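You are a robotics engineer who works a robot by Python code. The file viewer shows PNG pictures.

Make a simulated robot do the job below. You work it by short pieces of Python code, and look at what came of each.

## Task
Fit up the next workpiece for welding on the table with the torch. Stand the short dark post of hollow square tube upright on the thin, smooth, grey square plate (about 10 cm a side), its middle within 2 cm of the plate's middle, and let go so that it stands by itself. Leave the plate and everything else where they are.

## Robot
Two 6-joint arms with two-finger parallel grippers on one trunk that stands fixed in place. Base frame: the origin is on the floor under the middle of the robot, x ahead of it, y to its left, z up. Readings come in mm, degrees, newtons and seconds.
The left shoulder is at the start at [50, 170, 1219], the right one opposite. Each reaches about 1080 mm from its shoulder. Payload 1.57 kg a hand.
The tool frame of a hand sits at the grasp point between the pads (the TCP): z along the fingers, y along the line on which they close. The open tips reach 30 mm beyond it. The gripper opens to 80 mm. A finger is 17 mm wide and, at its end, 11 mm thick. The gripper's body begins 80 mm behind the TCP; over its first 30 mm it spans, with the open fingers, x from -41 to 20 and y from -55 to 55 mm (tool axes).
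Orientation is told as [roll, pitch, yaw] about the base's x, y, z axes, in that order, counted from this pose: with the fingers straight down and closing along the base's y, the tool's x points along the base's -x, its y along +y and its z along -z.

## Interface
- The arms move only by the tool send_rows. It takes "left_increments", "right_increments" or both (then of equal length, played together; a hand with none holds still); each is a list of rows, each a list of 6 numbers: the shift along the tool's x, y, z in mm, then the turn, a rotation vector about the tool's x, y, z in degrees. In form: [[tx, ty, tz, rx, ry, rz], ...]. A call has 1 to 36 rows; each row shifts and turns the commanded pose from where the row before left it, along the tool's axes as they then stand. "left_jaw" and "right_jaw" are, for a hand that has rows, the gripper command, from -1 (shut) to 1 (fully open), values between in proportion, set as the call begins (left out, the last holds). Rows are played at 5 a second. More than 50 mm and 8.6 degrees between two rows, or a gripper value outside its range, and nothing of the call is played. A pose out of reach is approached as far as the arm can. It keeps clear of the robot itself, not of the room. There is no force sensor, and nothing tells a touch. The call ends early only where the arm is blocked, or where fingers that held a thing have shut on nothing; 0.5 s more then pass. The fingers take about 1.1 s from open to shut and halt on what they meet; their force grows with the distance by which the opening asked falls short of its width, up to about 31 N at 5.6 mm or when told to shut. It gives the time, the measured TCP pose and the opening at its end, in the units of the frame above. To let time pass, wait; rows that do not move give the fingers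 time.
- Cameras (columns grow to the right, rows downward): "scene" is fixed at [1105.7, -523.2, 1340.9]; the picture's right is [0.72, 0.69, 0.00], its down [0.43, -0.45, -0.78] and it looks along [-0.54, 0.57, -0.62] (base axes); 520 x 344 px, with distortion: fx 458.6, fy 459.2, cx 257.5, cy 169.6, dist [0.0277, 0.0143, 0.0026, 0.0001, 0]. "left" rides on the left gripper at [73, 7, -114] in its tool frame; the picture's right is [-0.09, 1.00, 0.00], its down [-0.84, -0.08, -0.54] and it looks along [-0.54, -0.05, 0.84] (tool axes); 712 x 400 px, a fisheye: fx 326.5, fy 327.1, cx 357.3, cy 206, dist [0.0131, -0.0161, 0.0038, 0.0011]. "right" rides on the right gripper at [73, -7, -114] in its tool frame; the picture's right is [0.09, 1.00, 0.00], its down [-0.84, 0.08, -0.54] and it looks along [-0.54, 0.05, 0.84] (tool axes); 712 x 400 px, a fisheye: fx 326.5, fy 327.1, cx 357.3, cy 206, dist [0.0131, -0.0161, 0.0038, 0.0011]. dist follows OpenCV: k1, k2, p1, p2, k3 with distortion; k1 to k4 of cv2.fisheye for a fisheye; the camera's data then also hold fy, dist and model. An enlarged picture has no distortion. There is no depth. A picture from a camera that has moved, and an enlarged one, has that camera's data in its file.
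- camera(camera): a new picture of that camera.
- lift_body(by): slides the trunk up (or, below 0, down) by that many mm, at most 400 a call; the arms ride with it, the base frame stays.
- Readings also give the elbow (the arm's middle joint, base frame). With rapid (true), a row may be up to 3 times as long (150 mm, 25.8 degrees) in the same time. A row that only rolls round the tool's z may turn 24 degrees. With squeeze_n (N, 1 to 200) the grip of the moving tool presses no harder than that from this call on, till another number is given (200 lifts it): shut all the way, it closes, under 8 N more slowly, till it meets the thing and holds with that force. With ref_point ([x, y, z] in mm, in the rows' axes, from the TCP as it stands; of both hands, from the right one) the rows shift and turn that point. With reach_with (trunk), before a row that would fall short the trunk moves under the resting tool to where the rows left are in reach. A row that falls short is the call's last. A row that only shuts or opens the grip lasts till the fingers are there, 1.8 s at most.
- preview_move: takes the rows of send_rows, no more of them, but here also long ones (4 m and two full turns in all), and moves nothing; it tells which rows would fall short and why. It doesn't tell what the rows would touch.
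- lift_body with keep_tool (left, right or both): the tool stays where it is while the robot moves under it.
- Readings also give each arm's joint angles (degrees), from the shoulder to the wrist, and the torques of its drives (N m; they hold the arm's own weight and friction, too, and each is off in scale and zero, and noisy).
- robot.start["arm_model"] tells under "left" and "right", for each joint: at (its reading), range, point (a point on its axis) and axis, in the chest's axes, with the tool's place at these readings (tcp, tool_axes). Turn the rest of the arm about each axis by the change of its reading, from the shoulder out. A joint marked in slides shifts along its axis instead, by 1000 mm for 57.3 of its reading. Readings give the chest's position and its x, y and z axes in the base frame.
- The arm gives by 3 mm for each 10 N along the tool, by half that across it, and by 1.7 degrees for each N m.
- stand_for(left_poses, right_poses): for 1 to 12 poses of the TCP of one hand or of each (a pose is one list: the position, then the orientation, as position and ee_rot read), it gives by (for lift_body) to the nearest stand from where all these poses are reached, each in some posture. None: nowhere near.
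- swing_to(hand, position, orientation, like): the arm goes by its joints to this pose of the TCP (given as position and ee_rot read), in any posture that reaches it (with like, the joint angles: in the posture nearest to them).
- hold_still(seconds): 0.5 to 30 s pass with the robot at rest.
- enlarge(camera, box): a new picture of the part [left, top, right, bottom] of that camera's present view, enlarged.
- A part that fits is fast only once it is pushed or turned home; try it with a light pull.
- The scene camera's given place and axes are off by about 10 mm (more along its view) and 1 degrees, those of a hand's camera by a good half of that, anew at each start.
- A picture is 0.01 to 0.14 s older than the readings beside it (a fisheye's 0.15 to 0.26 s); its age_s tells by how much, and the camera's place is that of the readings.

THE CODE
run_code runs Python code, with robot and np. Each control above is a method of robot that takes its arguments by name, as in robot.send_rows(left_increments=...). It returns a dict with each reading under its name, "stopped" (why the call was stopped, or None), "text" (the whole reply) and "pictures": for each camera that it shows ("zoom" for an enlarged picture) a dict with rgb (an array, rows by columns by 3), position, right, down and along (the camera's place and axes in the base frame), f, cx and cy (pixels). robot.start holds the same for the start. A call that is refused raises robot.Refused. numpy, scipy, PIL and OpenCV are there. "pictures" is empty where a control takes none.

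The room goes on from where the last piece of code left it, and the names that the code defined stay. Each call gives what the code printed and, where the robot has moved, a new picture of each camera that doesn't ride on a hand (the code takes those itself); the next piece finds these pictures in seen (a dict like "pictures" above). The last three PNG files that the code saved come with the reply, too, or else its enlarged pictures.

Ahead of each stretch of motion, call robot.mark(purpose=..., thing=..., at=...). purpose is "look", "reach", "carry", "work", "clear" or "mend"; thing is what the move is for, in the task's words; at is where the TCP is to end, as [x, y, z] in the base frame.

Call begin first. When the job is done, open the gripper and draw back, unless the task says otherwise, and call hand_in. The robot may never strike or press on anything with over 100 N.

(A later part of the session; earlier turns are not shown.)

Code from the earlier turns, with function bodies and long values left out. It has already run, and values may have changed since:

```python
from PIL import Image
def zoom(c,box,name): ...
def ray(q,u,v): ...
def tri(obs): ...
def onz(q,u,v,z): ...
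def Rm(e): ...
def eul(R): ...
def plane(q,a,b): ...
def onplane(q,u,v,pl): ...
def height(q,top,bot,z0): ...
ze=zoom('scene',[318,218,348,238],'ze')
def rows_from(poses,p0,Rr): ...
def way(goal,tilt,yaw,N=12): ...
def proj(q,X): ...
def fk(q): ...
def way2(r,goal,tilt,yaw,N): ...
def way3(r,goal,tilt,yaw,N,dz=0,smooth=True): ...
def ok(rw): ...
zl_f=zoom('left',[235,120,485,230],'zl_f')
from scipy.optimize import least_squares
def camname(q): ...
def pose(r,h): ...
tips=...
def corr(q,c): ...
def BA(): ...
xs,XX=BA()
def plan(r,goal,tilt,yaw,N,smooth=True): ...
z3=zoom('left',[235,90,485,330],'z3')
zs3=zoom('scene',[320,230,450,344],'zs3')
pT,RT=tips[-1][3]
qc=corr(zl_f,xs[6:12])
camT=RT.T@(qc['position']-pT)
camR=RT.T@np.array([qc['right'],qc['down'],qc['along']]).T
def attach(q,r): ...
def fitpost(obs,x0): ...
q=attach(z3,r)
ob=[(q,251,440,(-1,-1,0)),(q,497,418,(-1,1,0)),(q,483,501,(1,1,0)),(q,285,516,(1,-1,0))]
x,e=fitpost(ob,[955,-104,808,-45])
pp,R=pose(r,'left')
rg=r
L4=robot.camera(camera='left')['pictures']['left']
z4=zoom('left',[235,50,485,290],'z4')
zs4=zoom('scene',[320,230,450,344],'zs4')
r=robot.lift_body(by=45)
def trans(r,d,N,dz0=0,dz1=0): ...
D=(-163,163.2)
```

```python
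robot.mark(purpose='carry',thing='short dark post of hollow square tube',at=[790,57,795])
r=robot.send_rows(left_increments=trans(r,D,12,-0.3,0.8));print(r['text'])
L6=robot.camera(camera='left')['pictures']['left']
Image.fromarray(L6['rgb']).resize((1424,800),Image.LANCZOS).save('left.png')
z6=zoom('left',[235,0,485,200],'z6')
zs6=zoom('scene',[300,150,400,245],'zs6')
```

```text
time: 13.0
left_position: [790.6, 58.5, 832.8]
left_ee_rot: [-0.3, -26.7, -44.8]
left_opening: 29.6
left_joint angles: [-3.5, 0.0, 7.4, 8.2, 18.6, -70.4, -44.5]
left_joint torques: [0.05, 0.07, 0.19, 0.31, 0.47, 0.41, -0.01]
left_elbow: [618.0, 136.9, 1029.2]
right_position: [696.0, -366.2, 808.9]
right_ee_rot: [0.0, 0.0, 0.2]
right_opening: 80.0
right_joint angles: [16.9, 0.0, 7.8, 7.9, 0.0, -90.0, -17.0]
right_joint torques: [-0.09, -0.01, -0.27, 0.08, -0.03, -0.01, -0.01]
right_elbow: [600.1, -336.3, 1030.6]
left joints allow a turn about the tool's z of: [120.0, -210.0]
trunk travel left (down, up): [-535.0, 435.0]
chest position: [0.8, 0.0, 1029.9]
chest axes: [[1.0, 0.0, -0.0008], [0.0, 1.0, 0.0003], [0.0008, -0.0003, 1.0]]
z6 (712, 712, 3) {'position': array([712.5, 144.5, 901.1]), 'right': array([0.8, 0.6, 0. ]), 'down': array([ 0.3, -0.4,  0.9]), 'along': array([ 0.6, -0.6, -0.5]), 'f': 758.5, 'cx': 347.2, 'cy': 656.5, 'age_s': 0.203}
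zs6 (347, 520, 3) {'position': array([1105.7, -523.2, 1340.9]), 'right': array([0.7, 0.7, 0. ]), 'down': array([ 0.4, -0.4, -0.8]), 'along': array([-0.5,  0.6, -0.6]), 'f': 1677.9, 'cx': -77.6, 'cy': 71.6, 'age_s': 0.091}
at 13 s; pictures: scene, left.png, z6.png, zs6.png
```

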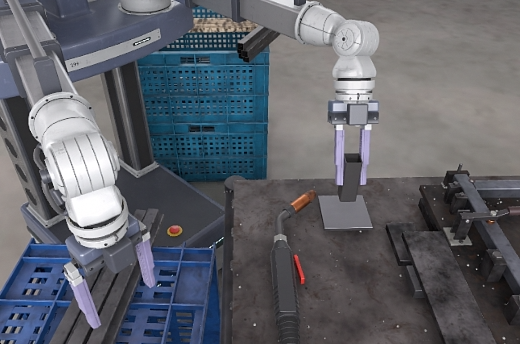

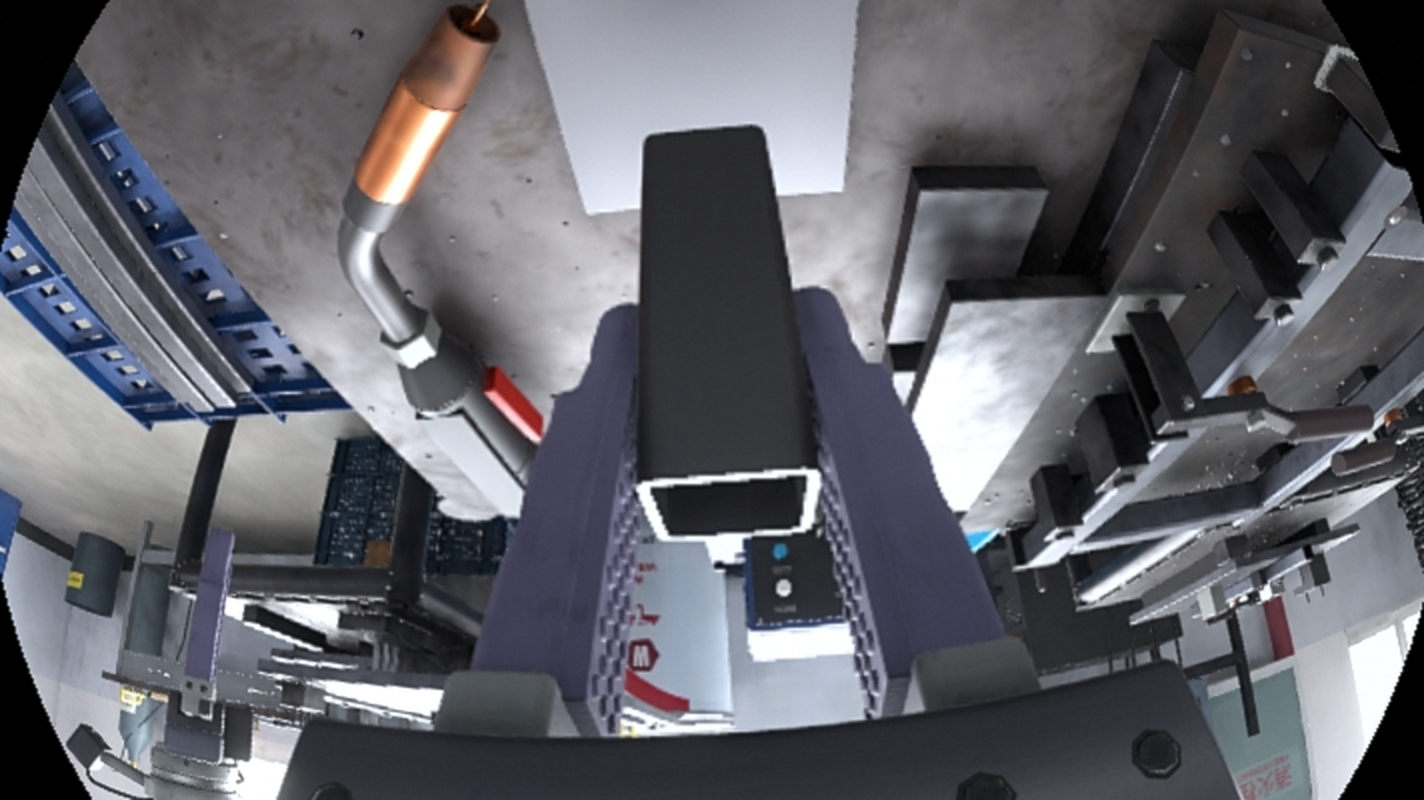

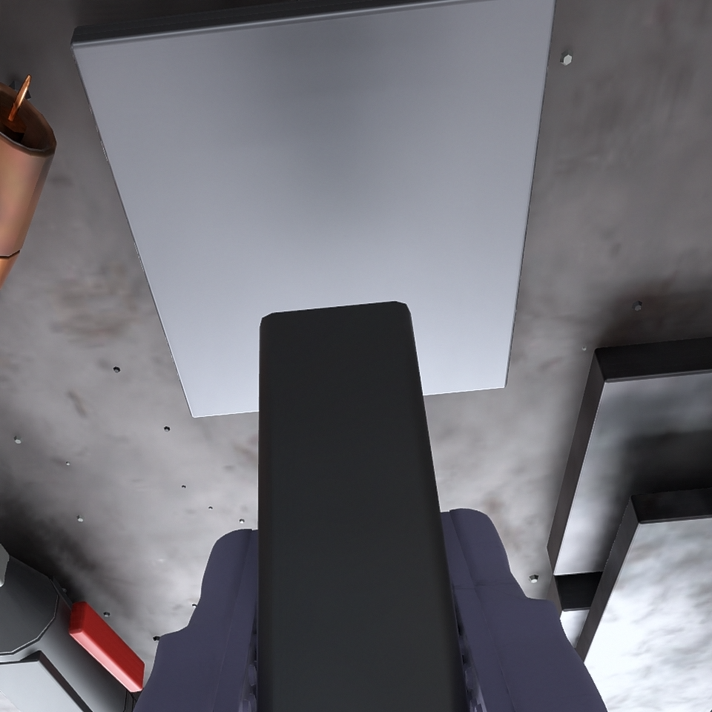

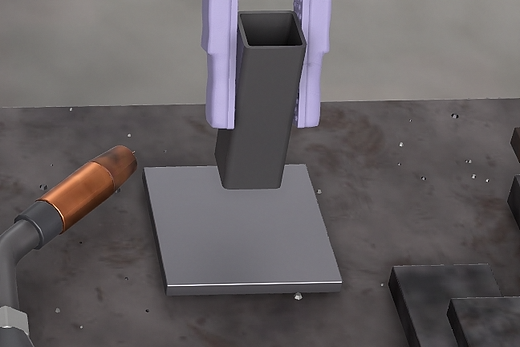

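```python
q=attach(z6,r)
def fitsq(obs,x0,half):
    def res(x):
        c,s=np.cos(np.radians(x[3])),np.sin(np.radians(x[3]));out=[]
        for q,u,v,(a,b) in obs:
            X=np.array([x[0]+half*(a*c-b*s),x[1]+half*(a*s+b*c),x[2]]);out+=list(proj(q,X)-[u,v])
        return out
    s=least_squares(res,x0);return s.x,np.array(s.fun)
print('plate (hand cam)',fitsq([(q,72,46,(-1,-1)),(q,192,417,(1,-1)),(q,506,387,(1,1))],[792,58,725,-45],44.7))
qg=attach(z4,rg)
xg,e=fitpost([(qg,247,556,(-1,-1,0)),(qg,481,536,(-1,1,0)),(qg,470,617,(1,1,0)),(qg,280,631,(1,-1,0))],[955,-104,808,-45]);print('post at grasp',xg,e)
pg,Rg=pose(rg,'left');botT=Rg.T@(xg[:3]-[0,0,90]-pg)
pp,R=pose(r,'left');print('post bottom now',pp+R@botT)
qs=corr(zs6,xs[:6])
xn=pp+R@botT
for nm,a,b,h in (('a',-1,-1,90),('b',-1,1,90),('c',1,1,90),('d',1,-1,90),('c0',1,1,0),('d0',1,-1,0)):
    c,s=np.cos(np.radians(-44.8)),np.sin(np.radians(-44.8))
    print(nm,proj(qs,xn+[15*(a*c-b*s),15*(a*s+b*c),h]),proj(corr(zs4,xs[:6]),xg[:3]+[15*(a*c-b*s),15*(a*s+b*c),h-90]))
print(height(corr(ze,xs[:6]),(127,175),(121,220),717.6))
```

```text
plate (hand cam) (array([790. ,  59.4, 726.6, -44.9]), array([-0.2, -0.3,  1.1,  0.2, -0.7,  0.3]))
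post at grasp [ 955.1 -108.2  809.2  -44.8] [-0.9 -0.9  0.4  1.  -0.6  0.1  1.1 -0.2]
post bottom now [792.6  56.8 764.9]
a [233.6  10.9] [203.5 135.1]
b [294.7   9.7] [266.4 133.4]
c [307.9  47.4] [283.  185.8]
d [245.   48.7] [217.9 187.7]
c0 [282.3 187.5] [249.9 297.6]
d0 [223.6 188.9] [189.9 299.5]
(array([791.9,  -4.3, 717.6]), np.float64(7.507648037991089))
at 13 s; pictures: none, as the robot has not moved
```

```python
robot.mark(purpose='carry',thing='short dark post of hollow square tube',at=[790.6,58.5,794.3])
r=robot.lift_body(by=-39);print(r['text'])
z7=zoom('left',[235,0,485,200],'z7')
zs7=zoom('scene',[312,180,382,235],'zs7')
```

```text
time: 14.2
left_position: [789.8, 57.9, 795.1]
left_ee_rot: [-0.2, -27.1, -44.7]
left_opening: 29.6
left_joint angles: [-3.5, 0.0, 7.4, 8.2, 18.8, -70.1, -44.7]
left_joint torques: [0.11, 0.06, -0.76, -1.1, -0.78, -0.68, 0.07]
left_elbow: [621.0, 136.8, 988.6]
right_position: [696.5, -366.2, 771.6]
right_ee_rot: [0.0, 0.0, 0.2]
right_opening: 80.0
right_joint angles: [16.9, 0.0, 7.8, 7.9, 0.0, -90.0, -17.0]
right_joint torques: [0.06, -0.05, -0.16, 0.14, -0.01, -0.02, -0.01]
right_elbow: [602.1, -337.8, 992.0]
trunk travel left (down, up): [-496.0, 474.0]
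chest position: [0.3, -1.3, 990.2]
chest axes: [[1.0, -0.0001, -0.0002], [0.0001, 1.0, 0.0005], [0.0002, -0.0005, 1.0]]
z7 (712, 712, 3) {'position': array([711.6, 146.1, 862.2]), 'right': array([0.8, 0.6, 0. ]), 'down': array([ 0.3, -0.4,  0.9]), 'along': array([ 0.6, -0.6, -0.5]), 'f': 758.5, 'cx': 347.2, 'cy': 656.5, 'age_s': 0.219}
zs7 (347, 520, 3) {'position': array([1105.7, -523.2, 1340.9]), 'right': array([0.7, 0.7, 0. ]), 'down': array([ 0.4, -0.4, -0.8]), 'along': array([-0.5,  0.6, -0.6]), 'f': 2896.4, 'cx': -304.0, 'cy': -65.1, 'age_s': 0.106}
at 14 s; pictures: scene, z7.png, zs7.png
```

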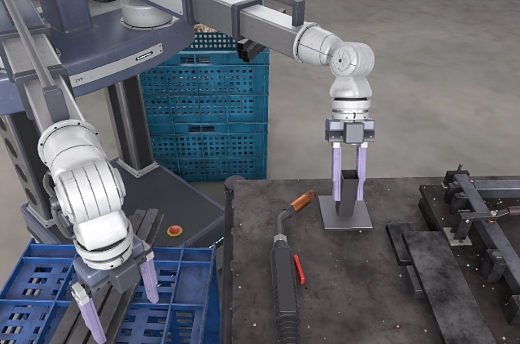

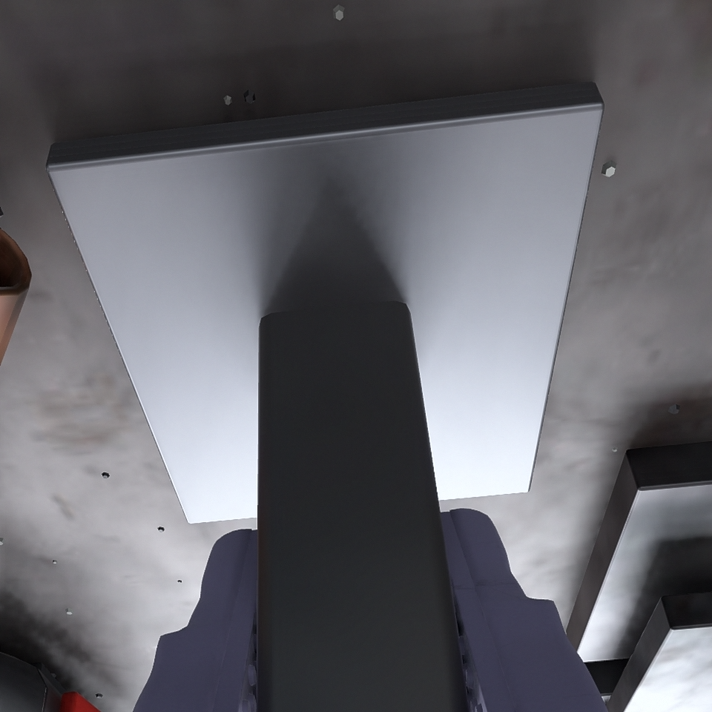

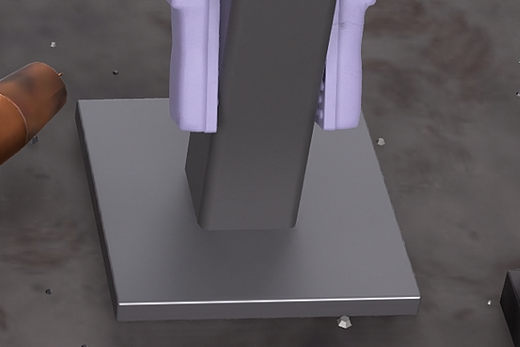

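```python
robot.mark(purpose='clear',thing='short dark post of hollow square tube',at=[790,58,925])
r=robot.send_rows(left_increments=[[0,0,0,0,0,0]],left_jaw=1);print(r['text'])
z8=zoom('left',[215,30,505,300],'z8')
zs8=zoom('scene',[300,150,400,245],'zs8')
```

```text
time: 15.9
left_position: [790.4, 57.7, 793.6]
left_ee_rot: [-0.2, -26.6, -44.8]
left_opening: 79.4
left_joint angles: [-3.6, 0.0, 7.4, 8.2, 18.5, -70.3, -44.5]
left_joint torques: [0.27, 0.05, -0.2, -0.23, 0.46, 0.28, -0.04]
left_elbow: [623.2, 133.7, 991.3]
right_position: [696.8, -366.1, 771.2]
right_ee_rot: [0.0, 0.0, 0.2]
right_opening: 80.0
right_joint angles: [16.9, 0.0, 7.8, 7.9, 0.0, -90.0, -17.0]
right_joint torques: [-0.12, 0.01, -0.23, -0.18, -0.02, -0.01, -0.01]
right_elbow: [602.1, -337.8, 992.0]
left joints allow a turn about the tool's z of: [120.0, -210.0]
trunk travel left (down, up): [-496.0, 474.0]
chest position: [0.7, -1.1, 990.0]
chest axes: [[1.0, 0.0, -0.0007], [0.0, 1.0, 0.0003], [0.0007, -0.0003, 1.0]]
z8 (712, 712, 3) {'position': array([712.4, 144.2, 861.6]), 'right': array([0.8, 0.6, 0. ]), 'down': array([ 0.3, -0.4,  0.9]), 'along': array([ 0.6, -0.6, -0.5]), 'f': 670.2, 'cx': 348.1, 'cy': 465.8, 'age_s': 0.222}
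zs8 (347, 520, 3) {'position': array([1105.7, -523.2, 1340.9]), 'right': array([0.7, 0.7, 0. ]), 'down': array([ 0.4, -0.4, -0.8]), 'along': array([-0.5,  0.6, -0.6]), 'f': 1677.9, 'cx': -77.6, 'cy': 71.6, 'age_s': 0.109}
at 16 s; pictures: scene, z8.png, zs8.png
```

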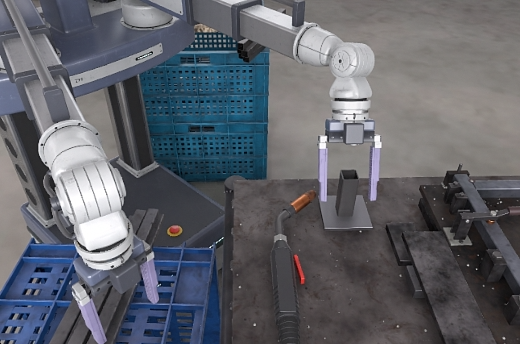

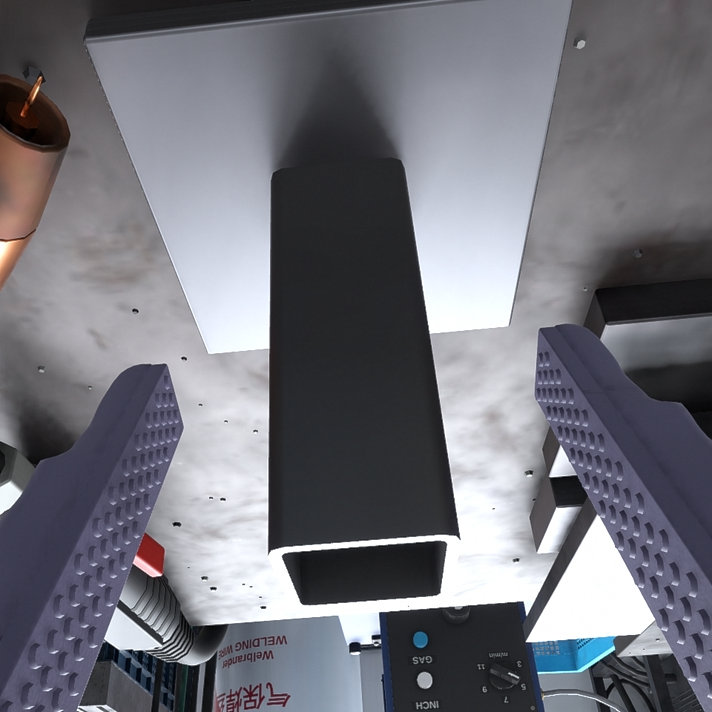

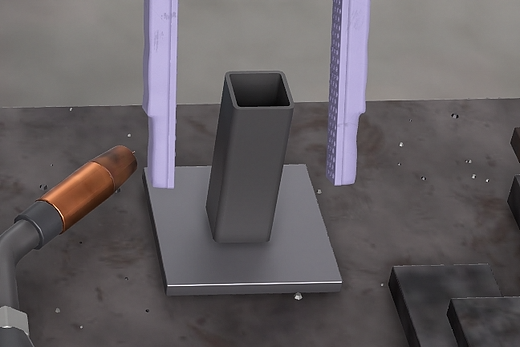

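```python
robot.mark(purpose='clear',thing='short dark post of hollow square tube',at=[790,58,954])
r=robot.lift_body(by=160);print(r['text'])
zs9=zoom('scene',[305,175,385,255],'zs9')
zs10=zoom('scene',[300,150,400,245],'zs10')
qs=corr(zs8,xs[:6])
top=np.mean([onz(qs,u,v,815.2) for u,v in ((224,71),(282,70),(295,107),(234,109))],0)
plc=np.mean([onz(qs,u,v,725.2) for u,v in ((143,167),(305,164),(342,281),(167,285))],0)
print(top,plc,np.linalg.norm((top-plc)[:2]))
```

```text
time: 18.3
left_position: [789.9, 58.0, 952.6]
left_ee_rot: [-0.2, -26.8, -44.8]
left_opening: 79.4
left_joint angles: [-3.5, 0.0, 7.4, 8.2, 18.6, -70.3, -44.6]
left_joint torques: [0.16, -0.02, -0.22, -0.22, 0.47, 0.39, -0.04]
left_elbow: [621.6, 135.6, 1149.2]
right_position: [696.2, -366.3, 930.0]
right_ee_rot: [0.0, 0.0, 0.2]
right_opening: 80.0
right_joint angles: [16.9, 0.0, 7.8, 7.9, 0.0, -90.0, -17.0]
right_joint torques: [-0.07, -0.03, -0.51, 0.13, -0.01, -0.02, -0.01]
right_elbow: [597.5, -337.8, 1152.0]
trunk travel left (down, up): [-656.0, 314.0]
chest position: [0.9, 0.1, 1149.6]
chest axes: [[1.0, 0.0, -0.0007], [0.0, 1.0, 0.0003], [0.0007, -0.0003, 1.0]]
zs9 (347, 520, 3) {'position': array([1105.7, -523.2, 1340.9]), 'right': array([0.7, 0.7, 0. ]), 'down': array([ 0.4, -0.4, -0.8]), 'along': array([-0.5,  0.6, -0.6]), 'f': 1994.1, 'cx': -119.8, 'cy': -23.1, 'age_s': 0.087}
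zs10 (347, 520, 3) {'position': array([1105.7, -523.2, 1340.9]), 'right': array([0.7, 0.7, 0. ]), 'down': array([ 0.4, -0.4, -0.8]), 'along': array([-0.5,  0.6, -0.6]), 'f': 1677.9, 'cx': -77.6, 'cy': 71.6, 'age_s': 0.087}
[790.6  59.  815.2] [791.7  58.6 725.2] 1.2487660888270904
at 18 s; pictures: scene, zs9.png, zs10.png
```

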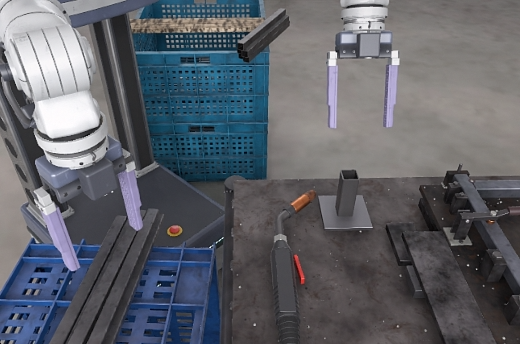

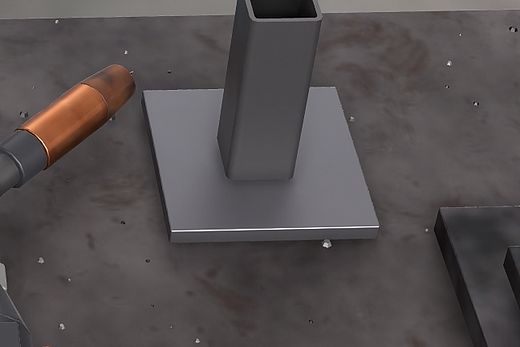

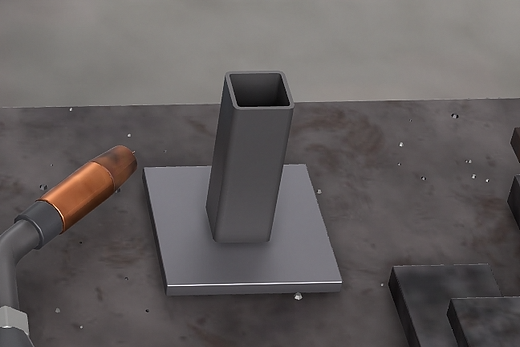

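Request:
hand_in()

```text
Handed in.
```

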